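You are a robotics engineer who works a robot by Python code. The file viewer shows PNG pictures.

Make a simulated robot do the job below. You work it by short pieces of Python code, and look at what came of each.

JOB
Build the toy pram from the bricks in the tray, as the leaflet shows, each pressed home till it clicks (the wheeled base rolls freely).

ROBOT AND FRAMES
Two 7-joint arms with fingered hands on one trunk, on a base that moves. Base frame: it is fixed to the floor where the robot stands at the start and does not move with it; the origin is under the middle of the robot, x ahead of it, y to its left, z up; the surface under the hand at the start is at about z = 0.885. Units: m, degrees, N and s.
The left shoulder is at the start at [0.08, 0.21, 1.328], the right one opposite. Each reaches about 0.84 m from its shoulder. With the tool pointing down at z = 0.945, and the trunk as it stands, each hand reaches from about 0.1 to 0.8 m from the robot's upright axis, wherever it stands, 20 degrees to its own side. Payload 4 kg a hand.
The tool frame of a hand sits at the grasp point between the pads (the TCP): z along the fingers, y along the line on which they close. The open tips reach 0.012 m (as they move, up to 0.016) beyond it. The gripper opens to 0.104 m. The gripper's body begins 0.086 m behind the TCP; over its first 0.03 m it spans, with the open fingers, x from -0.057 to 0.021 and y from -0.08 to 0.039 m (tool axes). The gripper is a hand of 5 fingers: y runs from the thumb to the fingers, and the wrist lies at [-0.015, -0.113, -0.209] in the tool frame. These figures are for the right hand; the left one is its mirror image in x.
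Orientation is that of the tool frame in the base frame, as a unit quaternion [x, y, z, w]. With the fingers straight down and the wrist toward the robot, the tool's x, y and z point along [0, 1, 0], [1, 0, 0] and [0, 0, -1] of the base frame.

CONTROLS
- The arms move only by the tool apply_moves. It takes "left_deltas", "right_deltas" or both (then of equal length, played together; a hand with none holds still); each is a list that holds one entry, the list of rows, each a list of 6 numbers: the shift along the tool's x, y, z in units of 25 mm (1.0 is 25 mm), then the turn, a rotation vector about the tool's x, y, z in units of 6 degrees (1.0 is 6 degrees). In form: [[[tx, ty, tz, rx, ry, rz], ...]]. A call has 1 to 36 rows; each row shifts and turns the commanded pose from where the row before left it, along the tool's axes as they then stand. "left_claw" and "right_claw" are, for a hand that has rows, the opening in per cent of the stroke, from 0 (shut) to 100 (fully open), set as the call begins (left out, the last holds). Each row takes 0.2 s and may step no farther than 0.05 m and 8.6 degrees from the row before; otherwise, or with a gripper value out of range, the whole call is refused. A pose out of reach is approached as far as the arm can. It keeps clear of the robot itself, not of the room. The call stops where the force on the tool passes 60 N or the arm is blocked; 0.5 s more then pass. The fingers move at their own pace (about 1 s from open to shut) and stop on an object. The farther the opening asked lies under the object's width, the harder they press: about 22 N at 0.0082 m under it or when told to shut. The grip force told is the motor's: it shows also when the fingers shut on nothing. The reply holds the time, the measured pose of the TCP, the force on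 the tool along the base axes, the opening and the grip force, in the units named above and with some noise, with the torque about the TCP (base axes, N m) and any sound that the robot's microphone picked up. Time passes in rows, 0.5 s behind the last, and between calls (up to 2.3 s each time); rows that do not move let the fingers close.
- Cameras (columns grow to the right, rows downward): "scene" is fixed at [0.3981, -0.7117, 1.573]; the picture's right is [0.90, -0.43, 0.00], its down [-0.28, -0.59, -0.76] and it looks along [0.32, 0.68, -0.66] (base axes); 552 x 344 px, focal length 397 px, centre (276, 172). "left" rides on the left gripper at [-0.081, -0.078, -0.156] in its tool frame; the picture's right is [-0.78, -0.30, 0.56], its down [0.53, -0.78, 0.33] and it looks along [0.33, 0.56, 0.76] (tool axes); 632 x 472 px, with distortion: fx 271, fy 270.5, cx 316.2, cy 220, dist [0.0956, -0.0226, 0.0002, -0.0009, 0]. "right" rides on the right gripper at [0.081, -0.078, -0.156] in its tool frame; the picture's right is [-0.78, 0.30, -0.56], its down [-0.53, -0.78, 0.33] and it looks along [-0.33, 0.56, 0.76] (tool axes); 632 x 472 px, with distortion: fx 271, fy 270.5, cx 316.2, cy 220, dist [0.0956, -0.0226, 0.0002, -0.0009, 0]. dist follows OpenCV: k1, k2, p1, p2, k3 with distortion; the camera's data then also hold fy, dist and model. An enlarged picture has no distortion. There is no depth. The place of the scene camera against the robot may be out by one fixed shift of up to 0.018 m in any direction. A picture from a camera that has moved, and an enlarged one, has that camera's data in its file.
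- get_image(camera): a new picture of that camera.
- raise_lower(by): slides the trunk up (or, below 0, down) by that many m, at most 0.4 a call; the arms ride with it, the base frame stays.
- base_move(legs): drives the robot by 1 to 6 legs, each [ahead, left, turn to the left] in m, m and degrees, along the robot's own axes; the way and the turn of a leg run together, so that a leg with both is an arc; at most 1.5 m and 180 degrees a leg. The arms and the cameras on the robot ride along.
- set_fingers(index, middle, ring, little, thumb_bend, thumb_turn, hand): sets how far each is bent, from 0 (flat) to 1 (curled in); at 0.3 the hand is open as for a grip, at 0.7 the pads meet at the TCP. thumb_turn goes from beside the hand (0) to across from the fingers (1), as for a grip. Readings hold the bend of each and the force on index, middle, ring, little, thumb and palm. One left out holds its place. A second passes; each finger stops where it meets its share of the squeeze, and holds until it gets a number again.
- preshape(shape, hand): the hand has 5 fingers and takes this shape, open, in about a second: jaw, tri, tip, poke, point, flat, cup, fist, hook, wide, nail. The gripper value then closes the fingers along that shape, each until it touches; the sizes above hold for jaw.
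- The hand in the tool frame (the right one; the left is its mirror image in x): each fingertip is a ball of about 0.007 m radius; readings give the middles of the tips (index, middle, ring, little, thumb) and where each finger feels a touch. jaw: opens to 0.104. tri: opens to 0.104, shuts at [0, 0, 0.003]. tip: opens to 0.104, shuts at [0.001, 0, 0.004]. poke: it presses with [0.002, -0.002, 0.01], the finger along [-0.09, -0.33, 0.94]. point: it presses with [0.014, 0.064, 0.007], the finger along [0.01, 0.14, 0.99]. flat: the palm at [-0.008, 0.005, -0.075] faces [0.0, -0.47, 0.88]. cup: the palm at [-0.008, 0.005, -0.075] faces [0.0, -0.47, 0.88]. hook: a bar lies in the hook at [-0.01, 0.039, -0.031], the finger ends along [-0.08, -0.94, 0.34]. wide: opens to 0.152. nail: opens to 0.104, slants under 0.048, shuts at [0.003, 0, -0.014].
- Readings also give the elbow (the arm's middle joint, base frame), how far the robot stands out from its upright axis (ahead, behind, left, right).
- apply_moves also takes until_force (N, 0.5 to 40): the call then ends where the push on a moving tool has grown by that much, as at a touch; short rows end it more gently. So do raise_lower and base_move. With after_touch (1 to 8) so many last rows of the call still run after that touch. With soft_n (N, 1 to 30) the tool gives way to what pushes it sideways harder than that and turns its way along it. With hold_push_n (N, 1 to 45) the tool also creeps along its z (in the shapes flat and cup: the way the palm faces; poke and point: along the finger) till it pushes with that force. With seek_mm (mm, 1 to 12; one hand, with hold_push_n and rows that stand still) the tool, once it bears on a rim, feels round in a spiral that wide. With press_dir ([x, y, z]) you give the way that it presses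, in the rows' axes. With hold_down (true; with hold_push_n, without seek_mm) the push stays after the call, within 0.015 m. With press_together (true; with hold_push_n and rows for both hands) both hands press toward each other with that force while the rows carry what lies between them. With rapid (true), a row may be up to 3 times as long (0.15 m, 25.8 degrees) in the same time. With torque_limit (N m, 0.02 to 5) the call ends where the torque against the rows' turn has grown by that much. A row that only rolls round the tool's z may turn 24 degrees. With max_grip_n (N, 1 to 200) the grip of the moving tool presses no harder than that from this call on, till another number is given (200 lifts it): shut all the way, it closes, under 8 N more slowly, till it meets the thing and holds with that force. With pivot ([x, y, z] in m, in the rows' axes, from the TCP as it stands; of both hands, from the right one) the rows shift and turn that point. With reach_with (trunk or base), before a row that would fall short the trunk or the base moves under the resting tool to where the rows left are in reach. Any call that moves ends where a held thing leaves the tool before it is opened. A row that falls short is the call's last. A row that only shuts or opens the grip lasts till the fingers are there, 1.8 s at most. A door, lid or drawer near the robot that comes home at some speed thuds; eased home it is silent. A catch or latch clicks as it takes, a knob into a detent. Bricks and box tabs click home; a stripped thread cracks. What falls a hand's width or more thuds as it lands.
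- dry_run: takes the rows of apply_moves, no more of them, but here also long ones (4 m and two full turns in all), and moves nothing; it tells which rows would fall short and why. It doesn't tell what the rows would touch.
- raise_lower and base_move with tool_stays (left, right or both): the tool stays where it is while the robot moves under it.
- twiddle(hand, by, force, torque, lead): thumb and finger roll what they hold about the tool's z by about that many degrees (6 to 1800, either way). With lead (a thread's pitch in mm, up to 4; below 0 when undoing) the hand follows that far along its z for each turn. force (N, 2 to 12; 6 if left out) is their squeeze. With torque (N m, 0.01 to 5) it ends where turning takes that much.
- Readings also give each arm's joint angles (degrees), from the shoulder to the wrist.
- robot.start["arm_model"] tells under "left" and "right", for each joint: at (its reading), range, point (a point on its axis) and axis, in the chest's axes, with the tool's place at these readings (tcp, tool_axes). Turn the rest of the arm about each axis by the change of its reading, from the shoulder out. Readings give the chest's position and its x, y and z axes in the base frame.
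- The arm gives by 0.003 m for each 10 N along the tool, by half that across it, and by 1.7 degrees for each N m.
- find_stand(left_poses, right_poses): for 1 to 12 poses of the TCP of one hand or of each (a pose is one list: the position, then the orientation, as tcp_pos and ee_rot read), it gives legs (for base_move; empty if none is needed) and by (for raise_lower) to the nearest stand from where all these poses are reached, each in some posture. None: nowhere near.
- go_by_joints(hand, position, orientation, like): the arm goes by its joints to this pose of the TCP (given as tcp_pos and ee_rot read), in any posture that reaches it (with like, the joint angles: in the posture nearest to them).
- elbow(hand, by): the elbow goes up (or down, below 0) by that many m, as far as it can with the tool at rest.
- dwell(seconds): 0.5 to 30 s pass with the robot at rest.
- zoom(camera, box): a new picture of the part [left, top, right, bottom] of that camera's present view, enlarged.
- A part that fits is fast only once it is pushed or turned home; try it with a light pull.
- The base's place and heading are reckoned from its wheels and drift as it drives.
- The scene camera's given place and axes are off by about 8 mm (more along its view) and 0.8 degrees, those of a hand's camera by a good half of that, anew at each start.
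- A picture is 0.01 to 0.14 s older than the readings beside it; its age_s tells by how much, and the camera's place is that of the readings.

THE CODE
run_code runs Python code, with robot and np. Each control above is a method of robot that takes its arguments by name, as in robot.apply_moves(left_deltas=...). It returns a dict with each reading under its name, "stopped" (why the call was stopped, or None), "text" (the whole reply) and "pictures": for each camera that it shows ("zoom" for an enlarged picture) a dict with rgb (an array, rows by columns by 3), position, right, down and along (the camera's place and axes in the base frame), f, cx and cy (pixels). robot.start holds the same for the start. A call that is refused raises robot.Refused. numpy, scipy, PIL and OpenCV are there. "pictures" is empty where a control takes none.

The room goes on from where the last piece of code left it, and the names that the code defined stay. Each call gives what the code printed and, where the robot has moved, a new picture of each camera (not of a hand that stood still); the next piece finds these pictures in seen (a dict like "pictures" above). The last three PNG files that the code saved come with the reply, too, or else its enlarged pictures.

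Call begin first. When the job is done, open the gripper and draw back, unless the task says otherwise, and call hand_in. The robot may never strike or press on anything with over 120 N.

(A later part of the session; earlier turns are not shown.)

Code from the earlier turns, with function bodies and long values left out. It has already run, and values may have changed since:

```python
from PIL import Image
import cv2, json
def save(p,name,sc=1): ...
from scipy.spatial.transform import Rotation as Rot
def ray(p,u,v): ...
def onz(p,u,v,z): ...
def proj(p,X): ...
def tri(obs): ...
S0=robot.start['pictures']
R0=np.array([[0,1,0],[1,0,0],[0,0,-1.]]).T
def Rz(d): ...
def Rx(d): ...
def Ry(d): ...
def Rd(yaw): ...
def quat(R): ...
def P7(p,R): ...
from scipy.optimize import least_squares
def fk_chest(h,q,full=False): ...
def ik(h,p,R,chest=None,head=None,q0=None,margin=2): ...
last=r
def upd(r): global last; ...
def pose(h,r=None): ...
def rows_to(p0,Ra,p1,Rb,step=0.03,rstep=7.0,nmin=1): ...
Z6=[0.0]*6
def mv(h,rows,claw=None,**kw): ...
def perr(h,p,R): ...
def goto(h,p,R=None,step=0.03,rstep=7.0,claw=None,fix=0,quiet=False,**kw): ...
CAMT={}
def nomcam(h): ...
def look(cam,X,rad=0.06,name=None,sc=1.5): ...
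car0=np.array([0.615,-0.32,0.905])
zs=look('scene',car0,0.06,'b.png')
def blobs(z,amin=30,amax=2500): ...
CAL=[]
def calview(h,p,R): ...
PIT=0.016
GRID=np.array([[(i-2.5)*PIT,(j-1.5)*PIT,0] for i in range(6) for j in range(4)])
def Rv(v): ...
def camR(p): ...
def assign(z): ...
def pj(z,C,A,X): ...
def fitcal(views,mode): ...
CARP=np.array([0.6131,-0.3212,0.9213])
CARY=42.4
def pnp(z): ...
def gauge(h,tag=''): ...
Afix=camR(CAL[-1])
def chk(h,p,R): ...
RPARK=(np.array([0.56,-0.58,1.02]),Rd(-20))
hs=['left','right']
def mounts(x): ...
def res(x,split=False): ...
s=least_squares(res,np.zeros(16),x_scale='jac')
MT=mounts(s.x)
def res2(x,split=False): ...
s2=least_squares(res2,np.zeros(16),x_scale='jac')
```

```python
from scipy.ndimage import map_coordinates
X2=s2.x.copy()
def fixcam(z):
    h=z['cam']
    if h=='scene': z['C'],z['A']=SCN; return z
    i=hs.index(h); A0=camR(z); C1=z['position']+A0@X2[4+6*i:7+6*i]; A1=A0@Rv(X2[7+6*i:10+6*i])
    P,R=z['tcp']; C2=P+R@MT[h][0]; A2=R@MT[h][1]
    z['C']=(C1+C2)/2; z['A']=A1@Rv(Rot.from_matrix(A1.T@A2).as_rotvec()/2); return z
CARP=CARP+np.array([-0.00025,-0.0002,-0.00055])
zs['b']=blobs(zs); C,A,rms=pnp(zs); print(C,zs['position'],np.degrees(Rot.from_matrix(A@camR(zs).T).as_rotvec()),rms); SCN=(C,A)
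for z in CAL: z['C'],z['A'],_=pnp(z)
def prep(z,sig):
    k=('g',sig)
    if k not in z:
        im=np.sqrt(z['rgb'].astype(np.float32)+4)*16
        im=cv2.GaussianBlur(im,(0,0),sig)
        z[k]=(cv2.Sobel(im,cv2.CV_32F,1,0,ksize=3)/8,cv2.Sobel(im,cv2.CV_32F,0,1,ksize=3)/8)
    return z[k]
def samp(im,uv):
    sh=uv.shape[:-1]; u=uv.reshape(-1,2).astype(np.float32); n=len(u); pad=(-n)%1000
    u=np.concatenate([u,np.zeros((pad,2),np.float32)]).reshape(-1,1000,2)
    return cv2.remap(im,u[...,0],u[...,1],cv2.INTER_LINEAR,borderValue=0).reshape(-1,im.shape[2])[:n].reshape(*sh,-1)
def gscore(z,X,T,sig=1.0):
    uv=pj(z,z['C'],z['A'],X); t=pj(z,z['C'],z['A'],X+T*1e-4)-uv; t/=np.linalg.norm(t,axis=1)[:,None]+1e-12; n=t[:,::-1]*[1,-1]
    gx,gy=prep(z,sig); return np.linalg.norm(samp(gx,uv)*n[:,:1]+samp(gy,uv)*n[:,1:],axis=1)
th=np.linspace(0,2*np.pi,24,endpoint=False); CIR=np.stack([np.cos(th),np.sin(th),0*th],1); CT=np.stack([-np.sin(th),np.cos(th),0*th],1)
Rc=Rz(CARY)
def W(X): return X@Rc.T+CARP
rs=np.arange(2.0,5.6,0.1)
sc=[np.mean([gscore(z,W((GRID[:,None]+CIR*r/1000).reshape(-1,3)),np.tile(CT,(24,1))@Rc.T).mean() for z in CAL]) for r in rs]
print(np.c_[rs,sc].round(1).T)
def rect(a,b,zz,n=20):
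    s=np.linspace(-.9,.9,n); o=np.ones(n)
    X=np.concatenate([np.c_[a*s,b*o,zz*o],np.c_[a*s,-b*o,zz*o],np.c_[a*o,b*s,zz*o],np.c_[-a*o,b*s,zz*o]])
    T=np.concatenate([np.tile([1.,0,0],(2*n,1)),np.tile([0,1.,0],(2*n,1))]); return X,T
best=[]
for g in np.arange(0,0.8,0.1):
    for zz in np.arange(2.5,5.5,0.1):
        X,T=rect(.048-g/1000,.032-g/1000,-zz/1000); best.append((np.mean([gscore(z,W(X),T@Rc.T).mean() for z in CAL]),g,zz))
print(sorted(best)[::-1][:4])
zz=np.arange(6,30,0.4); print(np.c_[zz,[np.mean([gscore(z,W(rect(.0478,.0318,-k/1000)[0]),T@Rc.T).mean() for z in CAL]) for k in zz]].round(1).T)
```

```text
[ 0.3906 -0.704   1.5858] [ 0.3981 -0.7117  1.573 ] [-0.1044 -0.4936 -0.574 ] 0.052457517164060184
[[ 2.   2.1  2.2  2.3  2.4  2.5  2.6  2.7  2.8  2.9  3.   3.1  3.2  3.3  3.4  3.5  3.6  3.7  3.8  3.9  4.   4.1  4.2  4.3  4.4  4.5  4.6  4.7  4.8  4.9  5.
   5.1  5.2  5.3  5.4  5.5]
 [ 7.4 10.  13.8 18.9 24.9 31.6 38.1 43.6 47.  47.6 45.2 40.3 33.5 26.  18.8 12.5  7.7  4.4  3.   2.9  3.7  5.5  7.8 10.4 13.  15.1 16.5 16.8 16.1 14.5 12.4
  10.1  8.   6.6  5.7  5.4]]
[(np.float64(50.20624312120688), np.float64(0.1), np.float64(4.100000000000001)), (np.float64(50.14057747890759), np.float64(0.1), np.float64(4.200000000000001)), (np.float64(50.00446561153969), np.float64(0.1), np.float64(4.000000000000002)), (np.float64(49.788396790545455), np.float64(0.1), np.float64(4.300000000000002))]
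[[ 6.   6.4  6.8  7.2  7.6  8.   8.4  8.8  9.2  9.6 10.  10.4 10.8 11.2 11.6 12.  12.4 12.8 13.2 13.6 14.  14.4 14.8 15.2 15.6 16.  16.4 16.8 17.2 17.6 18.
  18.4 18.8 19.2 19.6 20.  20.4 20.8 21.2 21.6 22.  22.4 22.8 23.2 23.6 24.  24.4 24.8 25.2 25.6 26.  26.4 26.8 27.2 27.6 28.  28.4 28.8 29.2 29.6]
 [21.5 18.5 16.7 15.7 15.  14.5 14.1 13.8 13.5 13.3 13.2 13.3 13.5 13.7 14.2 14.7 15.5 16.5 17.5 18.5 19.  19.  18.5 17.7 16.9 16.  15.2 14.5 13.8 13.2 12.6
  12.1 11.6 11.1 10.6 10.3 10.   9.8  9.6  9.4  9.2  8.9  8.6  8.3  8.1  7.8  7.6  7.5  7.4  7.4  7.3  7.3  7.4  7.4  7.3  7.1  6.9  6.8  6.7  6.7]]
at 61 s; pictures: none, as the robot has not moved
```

```python
RI,RO,SH=0.00285,0.0047,0.0043
BH,PH=0.0192,0.0064
def line(a,b,ds=0.002,m=0.0008):
    a=np.array(a,float);b=np.array(b,float);L=np.linalg.norm(b-a); n=max(2,int(L/ds)); s=np.linspace(m/L,1-m/L,n)
    return a+s[:,None]*(b-a),np.tile((b-a)/L,(n,1))
def make(kind,nx,ny,h):
    # origin: middle of bottom face; x long axis. returns edge points, tangents, occluder boxes, cylinders
    a,b=nx*.008-1e-4,ny*.008-1e-4; E=[]; boxes=[]; studs=[]
    if kind=='round':
        for zz in (0,h): E.append((CIR*a+[0,0,zz],CT))
        studs=[(0,0)]; cyl=[(0,0,a,0,h)]
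    else:
        cyl=[]
        if kind=='slope':   # studs on the +y row, slope falls toward -y
            lip=SLIP
            prof=[(-b,0),(b,0),(b,h),(0,h),(-b,lip)]
            for i,(y,zz) in enumerate(prof):
                E.append(line([-a,y,zz],[a,y,zz])); y2,z2=prof[(i+1)%5]
                for x in (-a,a): E.append(line([x,y,zz],[x,y2,z2]))
            studs=[((i-(nx-1)/2)*PIT,.008) for i in range(nx)]
            boxes=[([-a,0,0],[a,b,h])]+[([-a,-b*k/4,0],[a,0,h-(h-lip)*k/4]) for k in (1,2,3,4)]
        else:
            for zz in (0,h):
                for sgn in (-1,1):
                    if kind=='arch' and zz==0:
                        E+= [line([-a,sgn*b,0],[-.016,sgn*b,0]),line([.016,sgn*b,0],[a,sgn*b,0])]
                    else: E.append(line([-a,sgn*b,zz],[a,sgn*b,zz]))
                    E.append(line([sgn*a,-b,zz],[sgn*a,b,zz]))
            for sx in (-1,1):
                for sy in (-1,1): E.append(line([sx*a,sy*b,0],[sx*a,sy*b,h]))
            boxes=[([-a,-b,0],[a,b,h])]
            if kind!='tile': studs=[((i-(nx-1)/2)*PIT,(j-(ny-1)/2)*PIT) for i in range(nx) for j in range(ny)]
    for x,y in studs:
        E.append((CIR[::2]*RI+[x,y,h+SH],CT[::2])); E.append((CIR[::2]*RO+[x,y,h+SH],CT[::2])); cyl.append((x,y,RO,h,h+SH))
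    return dict(X=np.concatenate([e[0] for e in E]),T=np.concatenate([e[1] for e in E]),boxes=boxes,cyl=cyl,h=h,kind=kind,nx=nx,ny=ny)
SLIP=0.004
def occl(m,pos,R,C,Xw,eps=3e-4):
    o=(Xw-pos)@R; d=(C-pos)@R-o; d/=np.linalg.norm(d,axis=1)[:,None]; hid=np.zeros(len(o),bool); d=np.where(np.abs(d)<1e-9,1e-9,d)
    for lo,hi in m['boxes']:
        t1=(np.array(lo)+eps/3-o)/d; t2=(np.array(hi)-eps/3-o)/d
        tn=np.minimum(t1,t2).max(1); tf=np.maximum(t1,t2).min(1); hid|=(tf>np.maximum(tn,0)+1e-5)
    for x,y,r,z0,z1 in m['cyl']:
        q=o[:,:2]-[x,y]; A=(d[:,:2]**2).sum(1); B=(q*d[:,:2]).sum(1); Cc=(q*q).sum(1)-(r-eps/2)**2; D=B*B-A*Cc; sq=np.sqrt(np.maximum(D,0))
        t1=(z0+eps/3-o[:,2])/d[:,2]; t2=(z1-eps/3-o[:,2])/d[:,2]
        tn=np.maximum((-B-sq)/A,np.minimum(t1,t2)); tf=np.minimum((-B+sq)/A,np.maximum(t1,t2)); hid|=(D>0)&(tf>np.maximum(tn,0)+1e-5)
    return hid
def vis(z,asm,pos,R,others=()):
    # asm: list of (model, local pos, local R); returns visible edge points in asm frame
    Xs=[];Ts=[]
    for m,p,Q in asm:
        Xs.append(m['X']@Q.T+p); Ts.append(m['T']@Q.T)
        if m['kind']=='round':
            c=Q.T@(R.T@(z['C']-pos)-p); n=np.array([-c[1],c[0],0]); n*=0.0079/np.linalg.norm(n)
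            for sg in (1,-1):
                x,t=line(sg*n,sg*n+[0,0,m['h']],0.001); Xs.append(x@Q.T+p); Ts.append(t@Q.T)
    X=np.concatenate(Xs);T=np.concatenate(Ts); Xw=X@R.T+pos; hid=np.zeros(len(X),bool)
    for m,p,Q in asm: hid|=occl(m,pos+R@p,R@Q,z['C'],Xw)
    for m,p,Q in others: hid|=occl(m,p,Q,z['C'],Xw)
    uv=pj(z,z['C'],z['A'],Xw); Hh,Ww=z['rgb'].shape[:2]
    hid|=(uv[:,0]<3)|(uv[:,1]<3)|(uv[:,0]>Ww-4)|(uv[:,1]>Hh-4)
    if 'mask' in z: hid|=z['mask'][np.clip(uv[:,1],0,Hh-1).astype(int),np.clip(uv[:,0],0,Ww-1).astype(int)]>0
    return X[~hid],T[~hid]
I3=np.eye(3); O3=np.zeros(3)
def one(m): return [(m,O3,I3)]
def fit(zl,asm,pos,R,free=(0,1,2,3,4,5),others=(),rng=(2.5,1.5,0.8,0.5,0.4),prior=None,verbose=True):
    pos=np.array(pos,float); R=R.copy(); free=list(free)
    for rg in rng:
        D=[]
        for z in zl:
            X,T=vis(z,asm,pos,R,others)
            if len(X)<5: continue
            Xw=X@R.T+pos; uv=pj(z,z['C'],z['A'],Xw); t=pj(z,z['C'],z['A'],Xw+T@R.T*1e-4)-uv; t/=np.linalg.norm(t,axis=1)[:,None]+1e-12; n=t[:,::-1]*[1,-1]
            ppm=z['f']/((pos-z['C'])@z['A'][:,2])/1000; k=max(rg*ppm,1.5); ss=np.linspace(-k,k,41)
            gx,gy=prep(z,1.0); pts=uv[:,None]+ss[None,:,None]*n[:,None]
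            GX,GY=samp(gx,pts),samp(gy,pts)
            g=np.linalg.norm(GX*n[:,None,:1]+GY*n[:,None,1:],axis=2); gt=np.linalg.norm(GX*t[:,None,:1]+GY*t[:,None,1:],axis=2)
            pk=np.zeros_like(g,bool); pk[:,1:-1]=(g[:,1:-1]>=g[:,:-2])&(g[:,1:-1]>=g[:,2:])
            scv=np.where(pk&(gt<0.6*g),np.sqrt(g)*np.exp(-0.5*(ss/k*1.3)**2),0); j=scv.argmax(1); ar=np.arange(len(j)); gb=g[ar,j]; ok=(scv[ar,j]>0)&(gb>2.5)
            w=np.sqrt(np.minimum(gb,15)/15)
            D.append((z,X[ok],(uv+ss[j][:,None]*n)[ok],n[ok],w[ok],ppm,len(X)))
        def rs_(x):
            f=np.zeros(6); f[free]=x; Rn=Rv(f[3:]/50)@R; pn=pos+f[:3]/1000
            o=[((pj(z,z['C'],z['A'],X@Rn.T+pn)-m)*n).sum(1)*w/ppm for z,X,m,n,w,ppm,_ in D]
            return np.concatenate(o+[np.array(x)*0.02])
        s=least_squares(rs_,np.zeros(len(free)),loss='cauchy',f_scale=max(rg/4,0.1))
        f=np.zeros(6); f[free]=s.x; R=Rv(f[3:]/50)@R; pos=pos+f[:3]/1000
    inl=(np.abs(s.fun)<0.2).sum(); tot=sum(d[-1] for d in D)
    if verbose: print('  fit pos',(pos*1000).round(2),'ypr',Rot.from_matrix(R).as_euler('ZYX',degrees=True).round(2),'inl %d/%d'%(inl,tot),'mad %.3f'%np.median(np.abs(s.fun)))
    return pos,R
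def search(zl,asm,pos,R,dxy=0.012,dyaw=20,st=0.0015,sy=4,others=(),dz=0):
    best=(-1,); V=[vis(z,asm,pos,R,others) for z in zl]
    g=np.arange(-dxy,dxy+1e-9,st); gz=np.arange(-dz,dz+1e-9,st) if dz else [0]; OF=np.array([[a,b,c] for a in g for b in g for c in gz])
    for yw in np.arange(-dyaw,dyaw+.1,sy):
        Rn=Rz(yw)@R; tot=np.zeros(len(OF))
        for z,(X,T) in zip(zl,V):
            if len(X)<5: continue
            k=max(1,len(X)//200); X=X[::k];T=T[::k]
            ppm=z['f']/((pos-z['C'])@z['A'][:,2])/1000; sig=round(max(1,ppm*st*1000*0.4),0)
            Xw=(X@Rn.T+pos)[None]+OF[:,None]
            tot+=np.sqrt(gscore(z,Xw.reshape(-1,3),np.tile(T@Rn.T,(len(OF),1)),sig)).reshape(len(OF),-1).mean(1)
        j=tot.argmax()
        if tot[j]>best[0]: best=(tot[j],pos+OF[j],Rn)
    return best[1],best[2]
def overlay(z,items,sc=1.5,others=()):
    im=cv2.resize(z['rgb'],None,fx=sc,fy=sc,interpolation=cv2.INTER_CUBIC)
    for k,(asm,pos,R) in enumerate(items):
        oth=list(others)+[(m,p2+R2@p,R2@Q) for j,(a2,p2,R2) in enumerate(items) if j!=k for m,p,Q in a2]
        X,T=vis(z,asm,pos,R,oth)
        for u,v in (pj(z,z['C'],z['A'],X@R.T+pos)+.5)*sc-.5: cv2.circle(im,(int(round(u*8)),int(round(v*8))),8,[(255,0,0),(255,255,0),(0,255,0)][k%3],-1,cv2.LINE_AA,3)
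    return im
def out(name,im): Image.fromarray(im).save(name)
def sheet(ims,cols):
    hh=max(i.shape[0] for i in ims); ww=max(i.shape[1] for i in ims); rows=-(-len(ims)//cols); S=np.zeros((hh*rows,ww*cols,3),np.uint8)
    for k,i in enumerate(ims): S[k//cols*hh:k//cols*hh+i.shape[0],k%cols*ww:k%cols*ww+i.shape[1]]=i
    return S
def see(cam,X,rad): return fixcam(look(cam,X,rad))
def full(h):
    p=robot.get_image(camera=h)['pictures'][h]; return p
P0=dict(lb1=[0.657,0.257],slope=[0.718,0.242],db1=[0.786,0.19],plate=[0.894,0.161],r1=[0.992,0.15],db2=[0.986,0.085],bar=[0.913,0.024],pink=[0.893,-0.053],blk=[0.813,-0.06],lb2=[0.837,0.063],arch=[0.725,0.043],r2=[0.628,-0.049])
goto('left',[0.68,-0.15,1.08],Rd(-30)); goto('left',[0.80,0.17,1.08],Rd(0)); upd(robot.dwell(seconds=0.5))
SV={n:[see('left',p+[0.9],0.07)] for n,p in P0.items()}
out('a.png',sheet([cv2.resize(SV[n][0]['rgb'],None,fx=.6,fy=.6,interpolation=cv2.INTER_AREA) for n in P0],4))
```

```text
left err mm [ 1.2 -0.8 -0.8] deg [ 0.27 -0.24 -0.25] F [0.7, 0.3, 1.0] elb [0.4361, 0.0697, 1.0777] q [-22.9, 36.4, -10.6, 96.1, -0.8, -95.3, 10.7]
left err mm [-0.8 -0.5 -1.5] deg [ 0.08  0.08 -0.24] F [0.4, 0.2, 0.3] elb [0.4651, 0.151, 1.0818] q [8.8, 38.5, 6.0, 91.9, 0.6, -93.4, -6.8]
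at 67 s; pictures: scene, left, a.png
```

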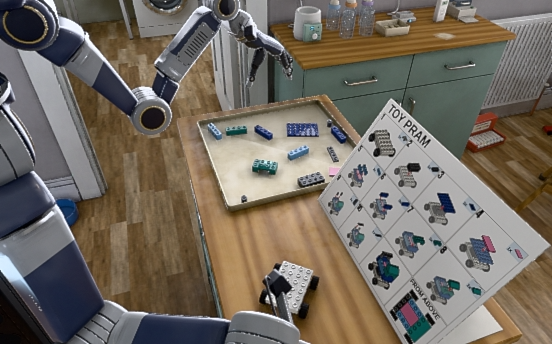

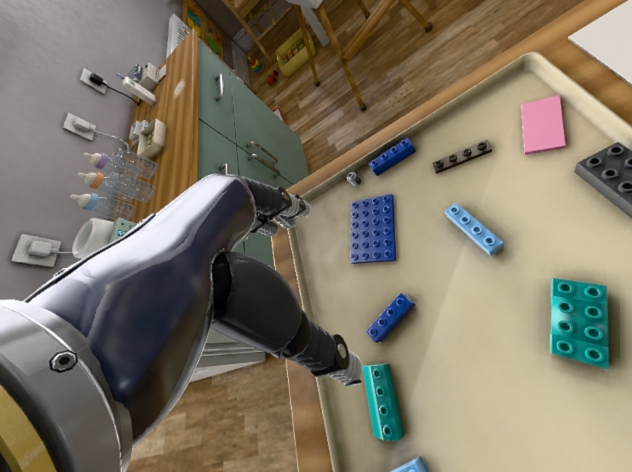

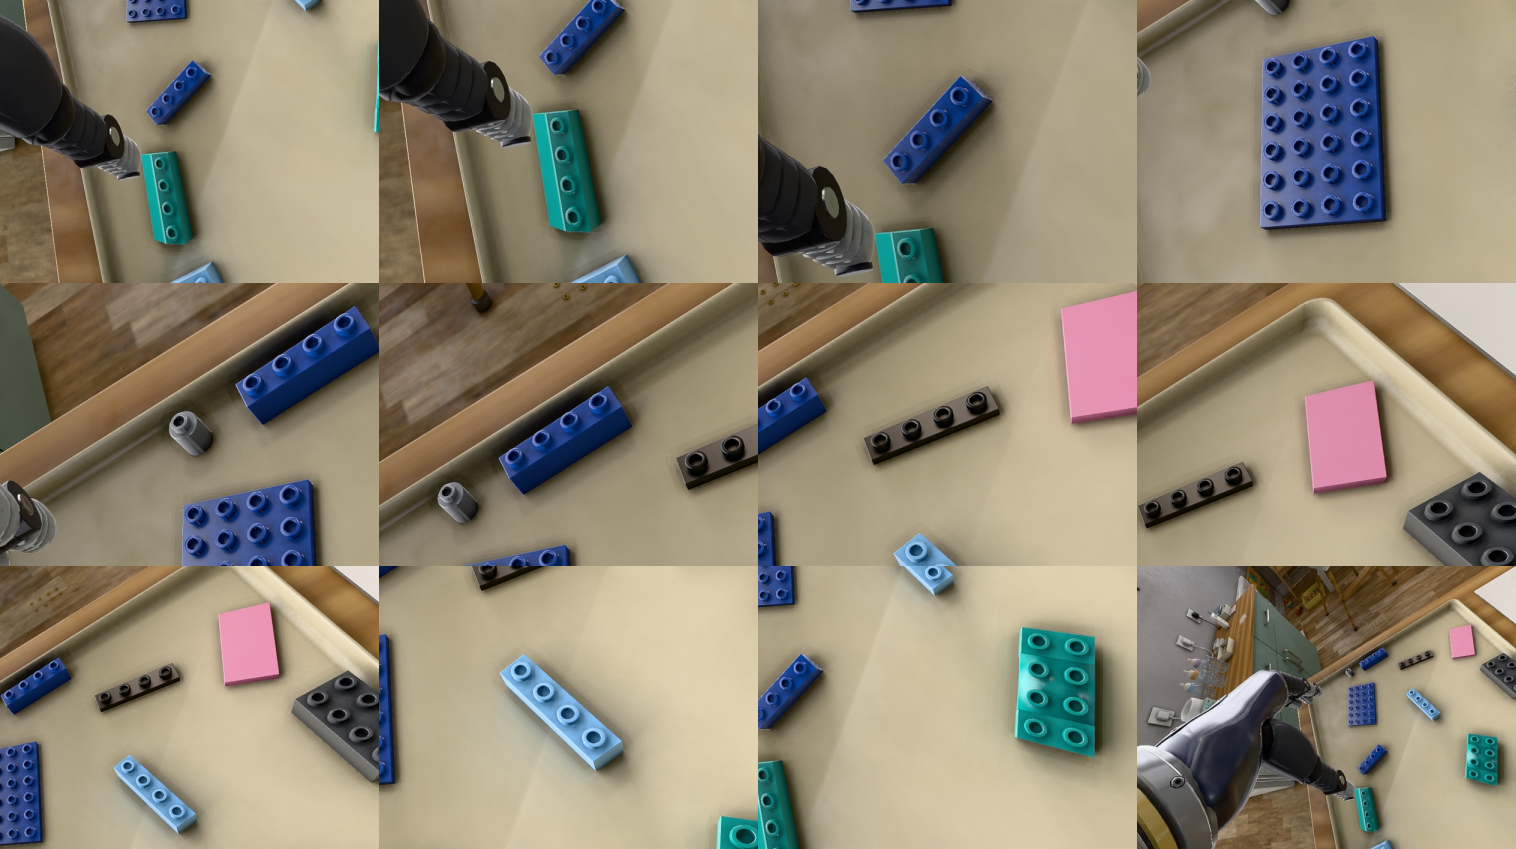

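```python
for n,p in P0.items(): SV[n].append(see('scene',p+[0.9],0.055))
for n in ['lb1','blk','r2']: SV[n].pop(0)
goto('left',[0.76,0.05,1.06],Rd(-10)); upd(robot.dwell(seconds=0.5))
for n in ['blk','pink','bar','lb2','arch','r2','db2']: SV[n].append(see('left',P0[n]+[0.9],0.06))
pL1=full('left'); pL1['cam']='left'; pL1['tcp']=pose('left'); fixcam(pL1)
goto('left',[0.69,0.30,1.06],Rd(5)); upd(robot.dwell(seconds=0.5))
for n in ['lb1','slope','db1','plate']: SV[n].append(see('left',P0[n]+[0.9],0.06))
pL2=full('left'); pL2['cam']='left'; pL2['tcp']=pose('left'); fixcam(pL2)
MOD=dict(car=make('brick',6,4,0.0096),blk=make('brick',4,2,BH),plate=make('brick',6,4,PH),pink=make('tile',4,2,PH),lb1=make('brick',4,1,BH),arch=make('arch',4,2,BH),slope=make('slope',4,2,BH),r1=make('round',1,1,BH),bar=make('brick',4,1,PH))
for n in ['lb2','db1','db2']: MOD[n]=MOD['lb1']
MOD['r2']=MOD['r1']
TZ=0.888; PP={}
for n in P0:
    p=np.array(P0[n]+[TZ]); 
    dy=0 if n[0]=='r' else (180 if n=='slope' else 90)
    p,R=search(SV[n],one(MOD[n]),p,I3,dxy=0.024,dyaw=dy,st=0.002,sy=5)
    print(n,end=''); PP[n]=fit(SV[n],one(MOD[n]),p,R,free=(0,1,2) if n[0]=='r' else (0,1,2,5),rng=(4,2.5,1.5,1,0.8))
out('a.png',sheet([overlay(SV[n][-1] if n!='r1' else SV[n][0],[(one(MOD[n]),*PP[n])],0.7) for n in P0],4))
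```

```text
left err mm [-0.4 -0.5 -0.8] deg [-0.09 -0.07  0.51] F [-0.2, 0.5, -0.8] elb [0.4327, 0.1278, 1.0634] q [-2.9, 31.3, 0.2, 98.9, -0.6, -92.9, 0.8]
left err mm [ 2.  -0.1  0.3] deg [-0.17  0.15 -0.38] F [-0.3, 0.2, -0.6] elb [0.4138, 0.181, 1.0496] q [24.4, 26.8, 16.0, 107.4, 9.9, -100.0, -23.8]
lb1  fit pos [657.53 254.16 888.5 ] ypr [-82.99   0.     0.  ] inl 319/471 mad 0.089
slope  fit pos [720.37 239.32 889.2 ] ypr [165.56   0.     0.  ] inl 388/812 mad 0.188
db1  fit pos [787.63 188.38 888.9 ] ypr [-71.02   0.     0.  ] inl 297/698 mad 0.224
plate  fit pos [904.27 158.67 888.88] ypr [-25.69   0.     0.  ] inl 1342/2422 mad 0.160
r1  fit pos [992.62 145.2  888.16] ypr [0. 0. 0.] inl 101/192 mad 0.161
db2  fit pos [983.49  82.25 888.83] ypr [86.17  0.    0.  ] inl 274/677 mad 0.195
bar  fit pos [924.13  16.8  888.77] ypr [75.53  0.    0.  ] inl 243/647 mad 0.238
pink  fit pos [903.08 -60.83 887.96] ypr [-31.59   0.     0.  ] inl 215/442 mad 0.139
blk  fit pos [808.58 -61.25 889.13] ypr [-1.2  0.   0. ] inl 336/704 mad 0.183
lb2  fit pos [835.01  57.21 888.88] ypr [8.81 0.   0.  ] inl 314/699 mad 0.213
arch  fit pos [724.97  41.08 888.73] ypr [-38.27   0.     0.  ] inl 415/985 mad 0.218
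r2  fit pos [626.28 -52.1  889.18] ypr [0. 0. 0.] inl 83/185 mad 0.195
at 73 s; pictures: scene, left, a.png
```

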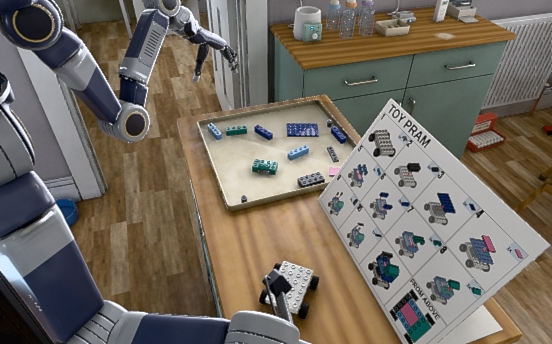

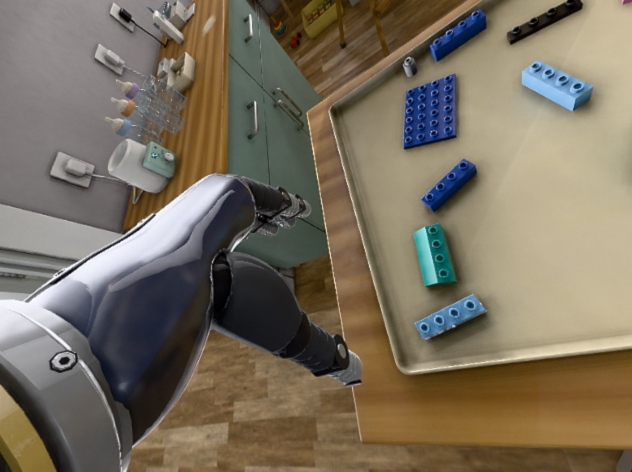

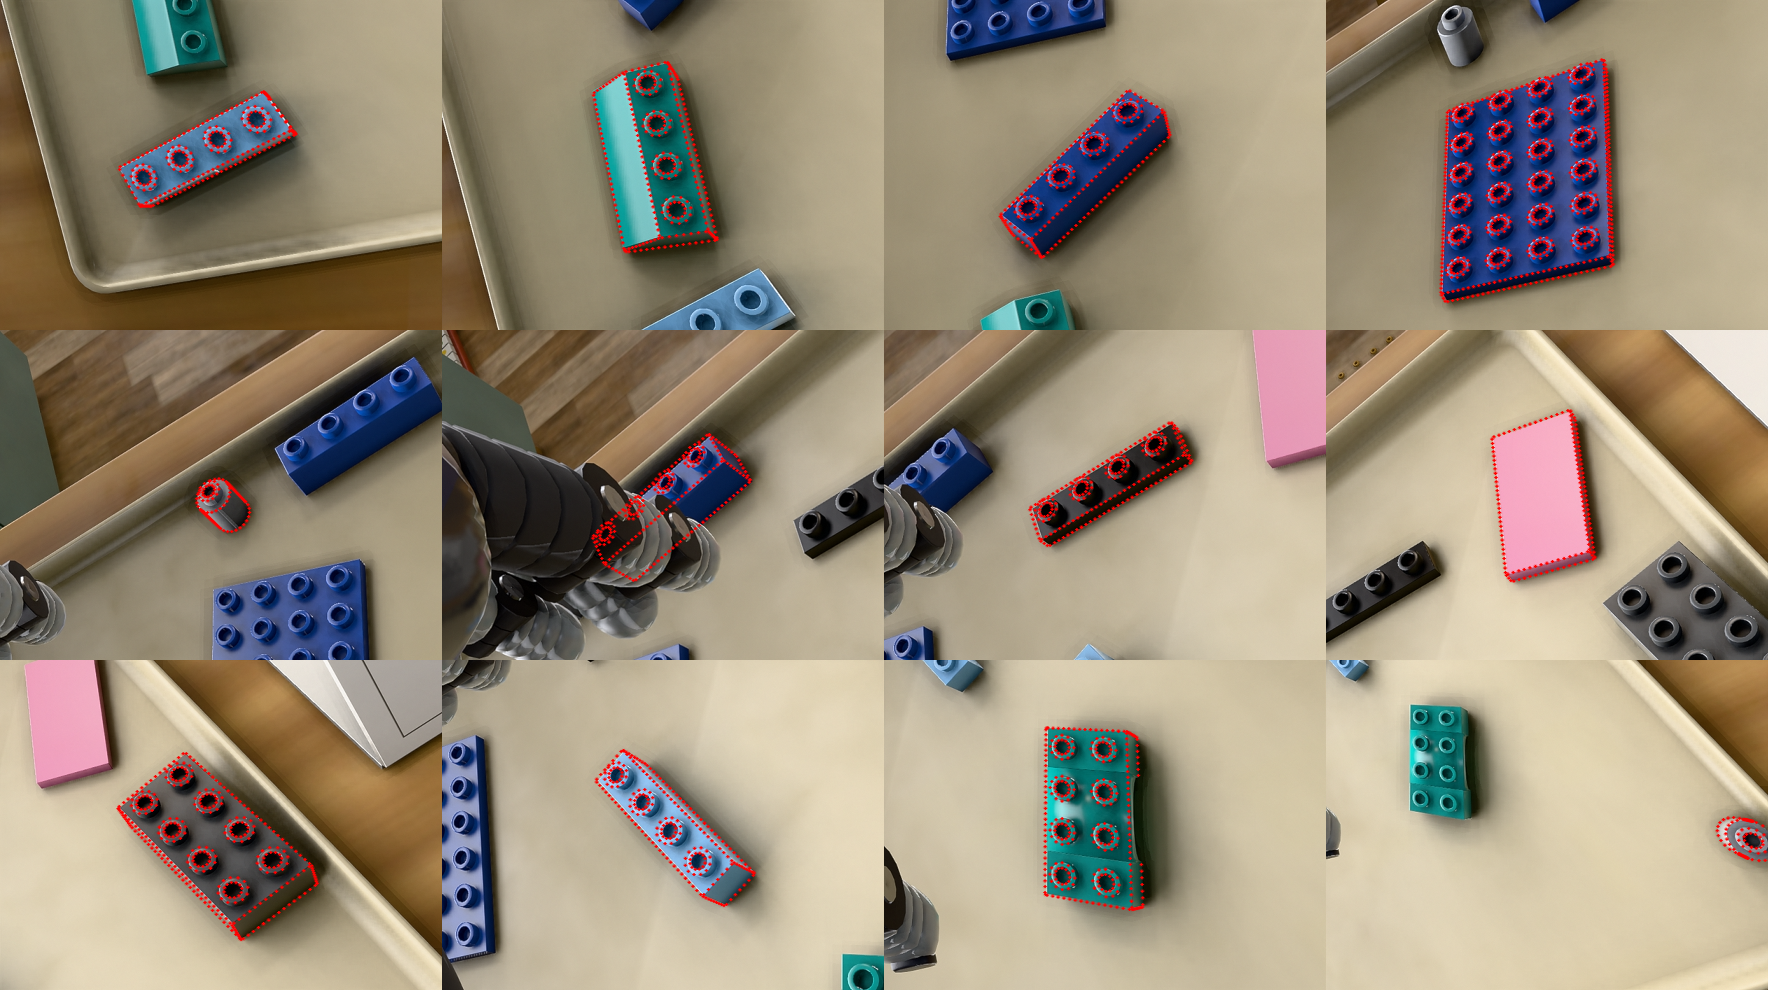

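```python
def cor(z): return {**z,'position':z['C'],'right':z['A'][:,0],'down':z['A'][:,1],'along':z['A'][:,2]}
def ortho(z,x0,x1,y0,y1,zz,res=0.0005):
    xs=np.arange(x1,x0,-res); ys=np.arange(y1,y0,-res); G=np.stack(list(np.meshgrid(xs,ys,indexing='ij'))+[np.full((len(xs),len(ys)),zz)],-1)
    uv=proj(cor(z),G.reshape(-1,3)).reshape(len(xs),len(ys),2).astype(np.float32)
    im=cv2.remap(z['rgb'],uv[...,0],uv[...,1],cv2.INTER_CUBIC)
    for x in np.arange(np.ceil(x0*20)/20,x1,.05): i=int((x1-x)/res); im[i,::4]=255; cv2.putText(im,'%.2f'%x,(2,i-2),0,.4,(255,0,0))
    for y in np.arange(np.ceil(y0*20)/20,y1,.05): j=int((y1-y)/res); im[::4,j]=255; cv2.putText(im,'%.2f'%y,(j+2,12),0,.4,(255,0,0))
    return im
zs=see('scene',[0.8,0.1,0.9],0.25)
a=ortho(zs,0.55,1.08,-0.2,0.35,0.905,0.0007); b=ortho(pL1,0.55,1.08,-0.2,0.35,0.905,0.0007); c=ortho(pL2,0.55,1.08,-0.2,0.35,0.905,0.0007)
out('a.png',sheet([a,b,c],3))
sc0=dict(S0['scene']); sc0['cam']='scene'; fixcam(sc0)
print('leaflet TL',tri([(cor(sc0),(546+1800)/6,(92+500)/6),(S0['right'],324,32)]),'BL',tri([(cor(sc0),(107+1800)/6,(703+500)/6),(S0['right'],219,173)]))
```

```text
leaflet TL (array([ 0.949 , -0.1333,  1.1457]), [np.float64(0.00067240987429525), np.float64(0.0006724098742955977)]) BL (array([ 0.7985, -0.1169,  0.8832]), [np.float64(0.00044764183698767516), np.float64(0.00044764183698752603)])
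at 73 s; pictures: none, as the robot has not moved
```

View /workdir/runs/start0/a.png

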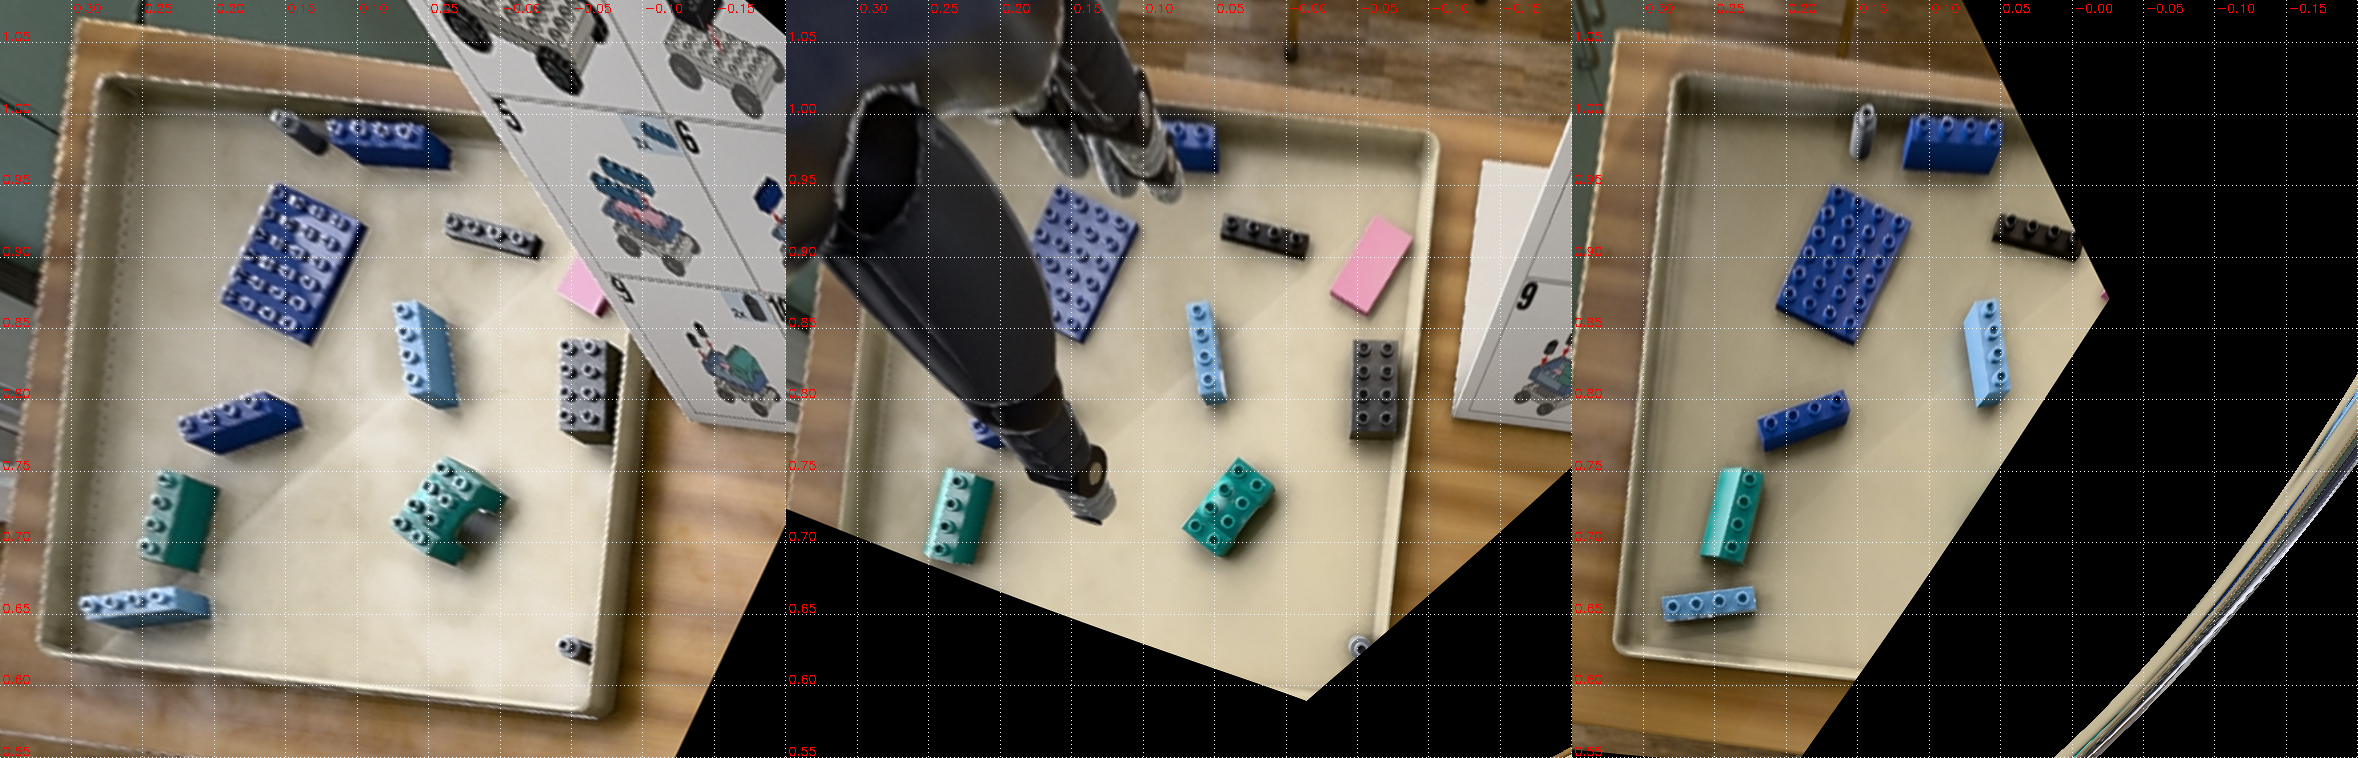

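```python
goto('left',[0.72,0.15,1.05],Rd(0))
FT={}; ims=[]
for sh in ['tri','tip','nail','jaw']:
    r=upd(robot.preshape(shape=sh,hand='left')); FT[sh]=[]; print(sh)
    for c in [100,80,62,45,30,22,15,8]:
        r=mv('left',[Z6,Z6],claw=c); FT[sh].append((c,r['left_width'],np.array(r['left_fingertips'])))
        print(c,r['left_width'],(np.array(r['left_fingertips'])*1000).round(1).tolist(),r['left_bend'])
        if c in (62,15):
            P,R=pose('left'); ims.append(cv2.resize(see('left',P-0.02*R[:,2],0.07)['rgb'],(420,314))); ims.append(cv2.resize(see('scene',P-0.03*R[:,2],0.08)['rgb'],(420,262)))
out('a.png',sheet(ims,4))
```

```text
left err mm [-0.7  0.4  0.7] deg [-0.16 -0.32  0.16] F [0.5, -0.6, -0.2] elb [0.3945, 0.1447, 1.0405] q [6.2, 22.6, 5.5, 109.8, 0.3, -94.9, -3.6]
tri
100 0.1023 [[-7.9, 58.5, 2.8], [8.9, 58.9, 3.9], [25.7, -6.7, -55.5], [37.1, -7.9, -60.7], [0.3, -59.6, 2.1]] [0.31, 0.3, 0.95, 0.96, 0.3, 0.97]
80 0.082 [[-9.5, 48.4, 4.1], [8.8, 48.8, 4.4], [25.7, -6.7, -55.5], [37.1, -7.9, -60.7], [-0.6, -49.3, 3.2]] [0.38, 0.38, 0.95, 0.96, 0.39, 0.98]
62 0.065 [[-8.8, 40.3, 3.6], [9.2, 39.5, 3.9], [25.4, -6.3, -56.0], [35.9, -8.3, -61.5], [0.6, -40.2, 2.6]] [0.45, 0.45, 0.95, 0.96, 0.45, 0.99]
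45 0.0464 [[-8.6, 30.0, 3.6], [8.5, 31.5, 4.4], [25.3, -6.6, -55.5], [35.9, -8.3, -61.5], [0.3, -31.4, 2.9]] [0.52, 0.52, 0.95, 0.96, 0.53, 1.0]
30 0.0314 [[-8.5, 21.9, 3.8], [9.3, 21.5, 4.2], [25.3, -6.6, -55.5], [36.9, -7.7, -61.6], [-0.4, -22.7, 1.6]] [0.58, 0.59, 0.95, 0.96, 0.58, 1.0]
22 0.0204 [[-8.4, 19.1, 4.4], [8.9, 19.2, 4.0], [25.3, -6.6, -55.5], [35.7, -8.0, -62.2], [-0.1, -18.8, 2.5]] [0.6, 0.61, 0.95, 0.96, 0.63, 1.0]
15 0.0165 [[-8.4, 13.7, 4.6], [9.1, 14.7, 2.7], [25.3, -6.6, -55.5], [35.7, -8.0, -62.2], [0.2, -14.2, 2.6]] [0.65, 0.65, 0.95, 0.96, 0.63, 1.0]
8 0.0093 [[-8.3, 11.0, 3.7], [8.7, 12.6, 2.9], [24.9, -6.9, -55.3], [36.5, -8.7, -62.2], [-0.1, -11.7, 3.1]] [0.67, 0.67, 0.95, 0.96, 0.67, 1.0]
tip
100 0.098 [[0.1, 58.1, 2.4], [9.4, -4.2, -46.5], [24.9, -6.9, -55.3], [36.5, -8.7, -62.2], [0.9, -60.2, 2.1]] [0.31, 0.93, 0.95, 0.96, 0.34, 0.98]
80 0.083 [[0.4, 47.6, 3.6], [9.4, -4.2, -46.5], [24.9, -6.9, -55.3], [35.7, -7.8, -61.7], [-0.4, -48.7, 3.1]] [0.38, 0.93, 0.95, 0.96, 0.38, 0.99]
62 0.0637 [[0.0, 39.2, 3.9], [9.4, -4.2, -46.5], [24.9, -7.0, -55.3], [36.7, -8.2, -61.3], [0.0, -39.4, 2.9]] [0.45, 0.93, 0.95, 0.96, 0.45, 1.0]
45 0.0468 [[-0.1, 29.8, 3.9], [9.4, -4.2, -46.5], [24.9, -7.0, -55.3], [35.7, -7.6, -62.5], [0.1, -31.0, 2.8]] [0.52, 0.93, 0.95, 0.96, 0.51, 1.0]
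30 0.0287 [[-0.1, 22.6, 4.1], [9.4, -4.2, -46.5], [24.9, -7.0, -55.3], [36.3, -7.8, -60.9], [0.1, -23.6, 3.5]] [0.58, 0.93, 0.95, 0.96, 0.59, 1.0]
22 0.0248 [[-1.6, 17.9, 4.5], [9.4, -4.2, -46.5], [24.9, -7.0, -55.3], [37.1, -7.6, -62.3], [-0.1, -19.0, 3.1]] [0.62, 0.93, 0.95, 0.96, 0.61, 1.0]
15 0.0162 [[-0.5, 13.5, 3.8], [9.4, -4.2, -46.5], [24.9, -7.0, -55.3], [35.6, -7.7, -62.3], [0.3, -14.5, 2.8]] [0.64, 0.93, 0.95, 0.96, 0.64, 1.0]
8 0.009 [[-2.0, 11.1, 4.2], [9.4, -4.2, -46.5], [25.2, -7.1, -56.9], [35.6, -7.7, -62.3], [0.0, -10.6, 2.4]] [0.67, 0.93, 0.95, 0.96, 0.67, 1.0]
nail
100 0.1018 [[-1.6, 56.9, 3.5], [9.4, -4.2, -46.5], [25.2, -7.1, -56.9], [35.6, -7.7, -62.3], [-0.6, -60.3, 2.1]] [0.31, 0.93, 0.95, 0.96, 0.33, 0.97]
80 0.0812 [[-0.2, 48.0, 3.2], [9.4, -4.2, -46.5], [25.0, -6.7, -55.0], [35.6, -7.7, -62.3], [-0.1, -49.7, 3.5]] [0.38, 0.93, 0.95, 0.96, 0.39, 0.99]
62 0.0641 [[-0.4, 38.5, -0.6], [9.4, -4.2, -46.5], [25.0, -6.7, -55.0], [35.6, -7.7, -62.3], [0.3, -39.8, -1.7]] [0.47, 0.93, 0.95, 0.96, 0.38, 1.0]
45 0.0447 [[-1.2, 29.9, -13.6], [7.4, -3.4, -47.0], [25.3, -7.2, -56.1], [37.8, -7.7, -61.7], [-0.4, -30.4, -14.0]] [0.62, 0.93, 0.95, 0.96, 0.39, 1.0]
30 0.0311 [[-2.2, 22.8, -13.4], [9.6, -4.2, -47.4], [24.3, -7.5, -55.7], [36.0, -8.2, -62.7], [-2.5, -23.7, -15.0]] [0.7, 0.93, 0.95, 0.96, 0.5, 1.0]
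22 0.0233 [[-2.7, 18.7, -13.8], [9.6, -4.2, -47.4], [24.3, -7.5, -55.7], [37.4, -8.0, -62.1], [-2.3, -19.5, -14.3]] [0.72, 0.93, 0.95, 0.96, 0.5, 1.0]
15 0.0156 [[-3.2, 14.8, -13.9], [9.6, -4.2, -47.4], [24.6, -6.5, -56.0], [36.3, -7.2, -61.7], [-2.7, -16.3, -15.2]] [0.73, 0.93, 0.95, 0.96, 0.5, 1.0]
8 0.0084 [[-4.0, 11.6, -14.4], [8.1, -3.9, -46.8], [24.8, -6.9, -55.3], [36.1, -8.7, -62.0], [-2.6, -11.8, -14.9]] [0.74, 0.93, 0.95, 0.96, 0.5, 1.0]
jaw
100 0.1028 [[-6.0, 56.7, 2.5], [10.9, 58.7, 4.2], [27.3, 59.0, 0.4], [42.9, 54.0, -16.3], [-0.4, -59.0, 1.1]] [0.31, 0.3, 0.3, 0.33, 0.3, 0.97]
80 0.0835 [[-6.0, 50.2, 4.3], [10.7, 48.4, 3.6], [27.2, 49.9, -0.1], [41.8, 47.9, -14.9], [0.1, -48.5, 3.0]] [0.36, 0.38, 0.38, 0.39, 0.39, 0.98]
62 0.0637 [[-6.4, 38.9, 4.3], [10.9, 39.2, 4.7], [26.7, 40.7, 0.1], [41.8, 41.8, -11.9], [0.0, -38.8, 3.0]] [0.45, 0.45, 0.45, 0.45, 0.46, 0.99]
45 0.0473 [[-5.6, 30.5, 4.6], [11.3, 30.6, 3.7], [27.3, 31.1, 0.3], [41.9, 33.1, -12.4], [0.2, -31.6, 3.0]] [0.52, 0.52, 0.52, 0.52, 0.52, 1.0]
30 0.0312 [[-6.2, 21.6, 4.4], [10.6, 23.3, 4.4], [28.3, 23.1, 0.2], [41.9, 24.4, -12.3], [0.5, -22.0, 3.3]] [0.58, 0.58, 0.58, 0.58, 0.58, 1.0]
22 0.0217 [[-5.7, 18.1, 3.7], [10.6, 19.1, 3.5], [28.5, 19.4, -0.2], [42.6, 21.1, -11.7], [0.5, -19.0, 2.9]] [0.61, 0.61, 0.61, 0.61, 0.61, 1.0]
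15 0.0145 [[-6.1, 15.4, 4.2], [11.1, 14.3, 4.5], [27.4, 15.7, -0.5], [43.1, 17.4, -11.4], [-0.1, -15.9, 2.8]] [0.64, 0.64, 0.64, 0.64, 0.64, 1.0]
8 0.0083 [[-6.2, 11.3, 4.7], [10.6, 11.0, 3.9], [28.0, 11.2, 0.2], [43.8, 12.6, -11.5], [-0.1, -11.7, 3.3]] [0.67, 0.67, 0.66, 0.67, 0.67, 1.0]
at 119 s; pictures: scene, left, a.png
```

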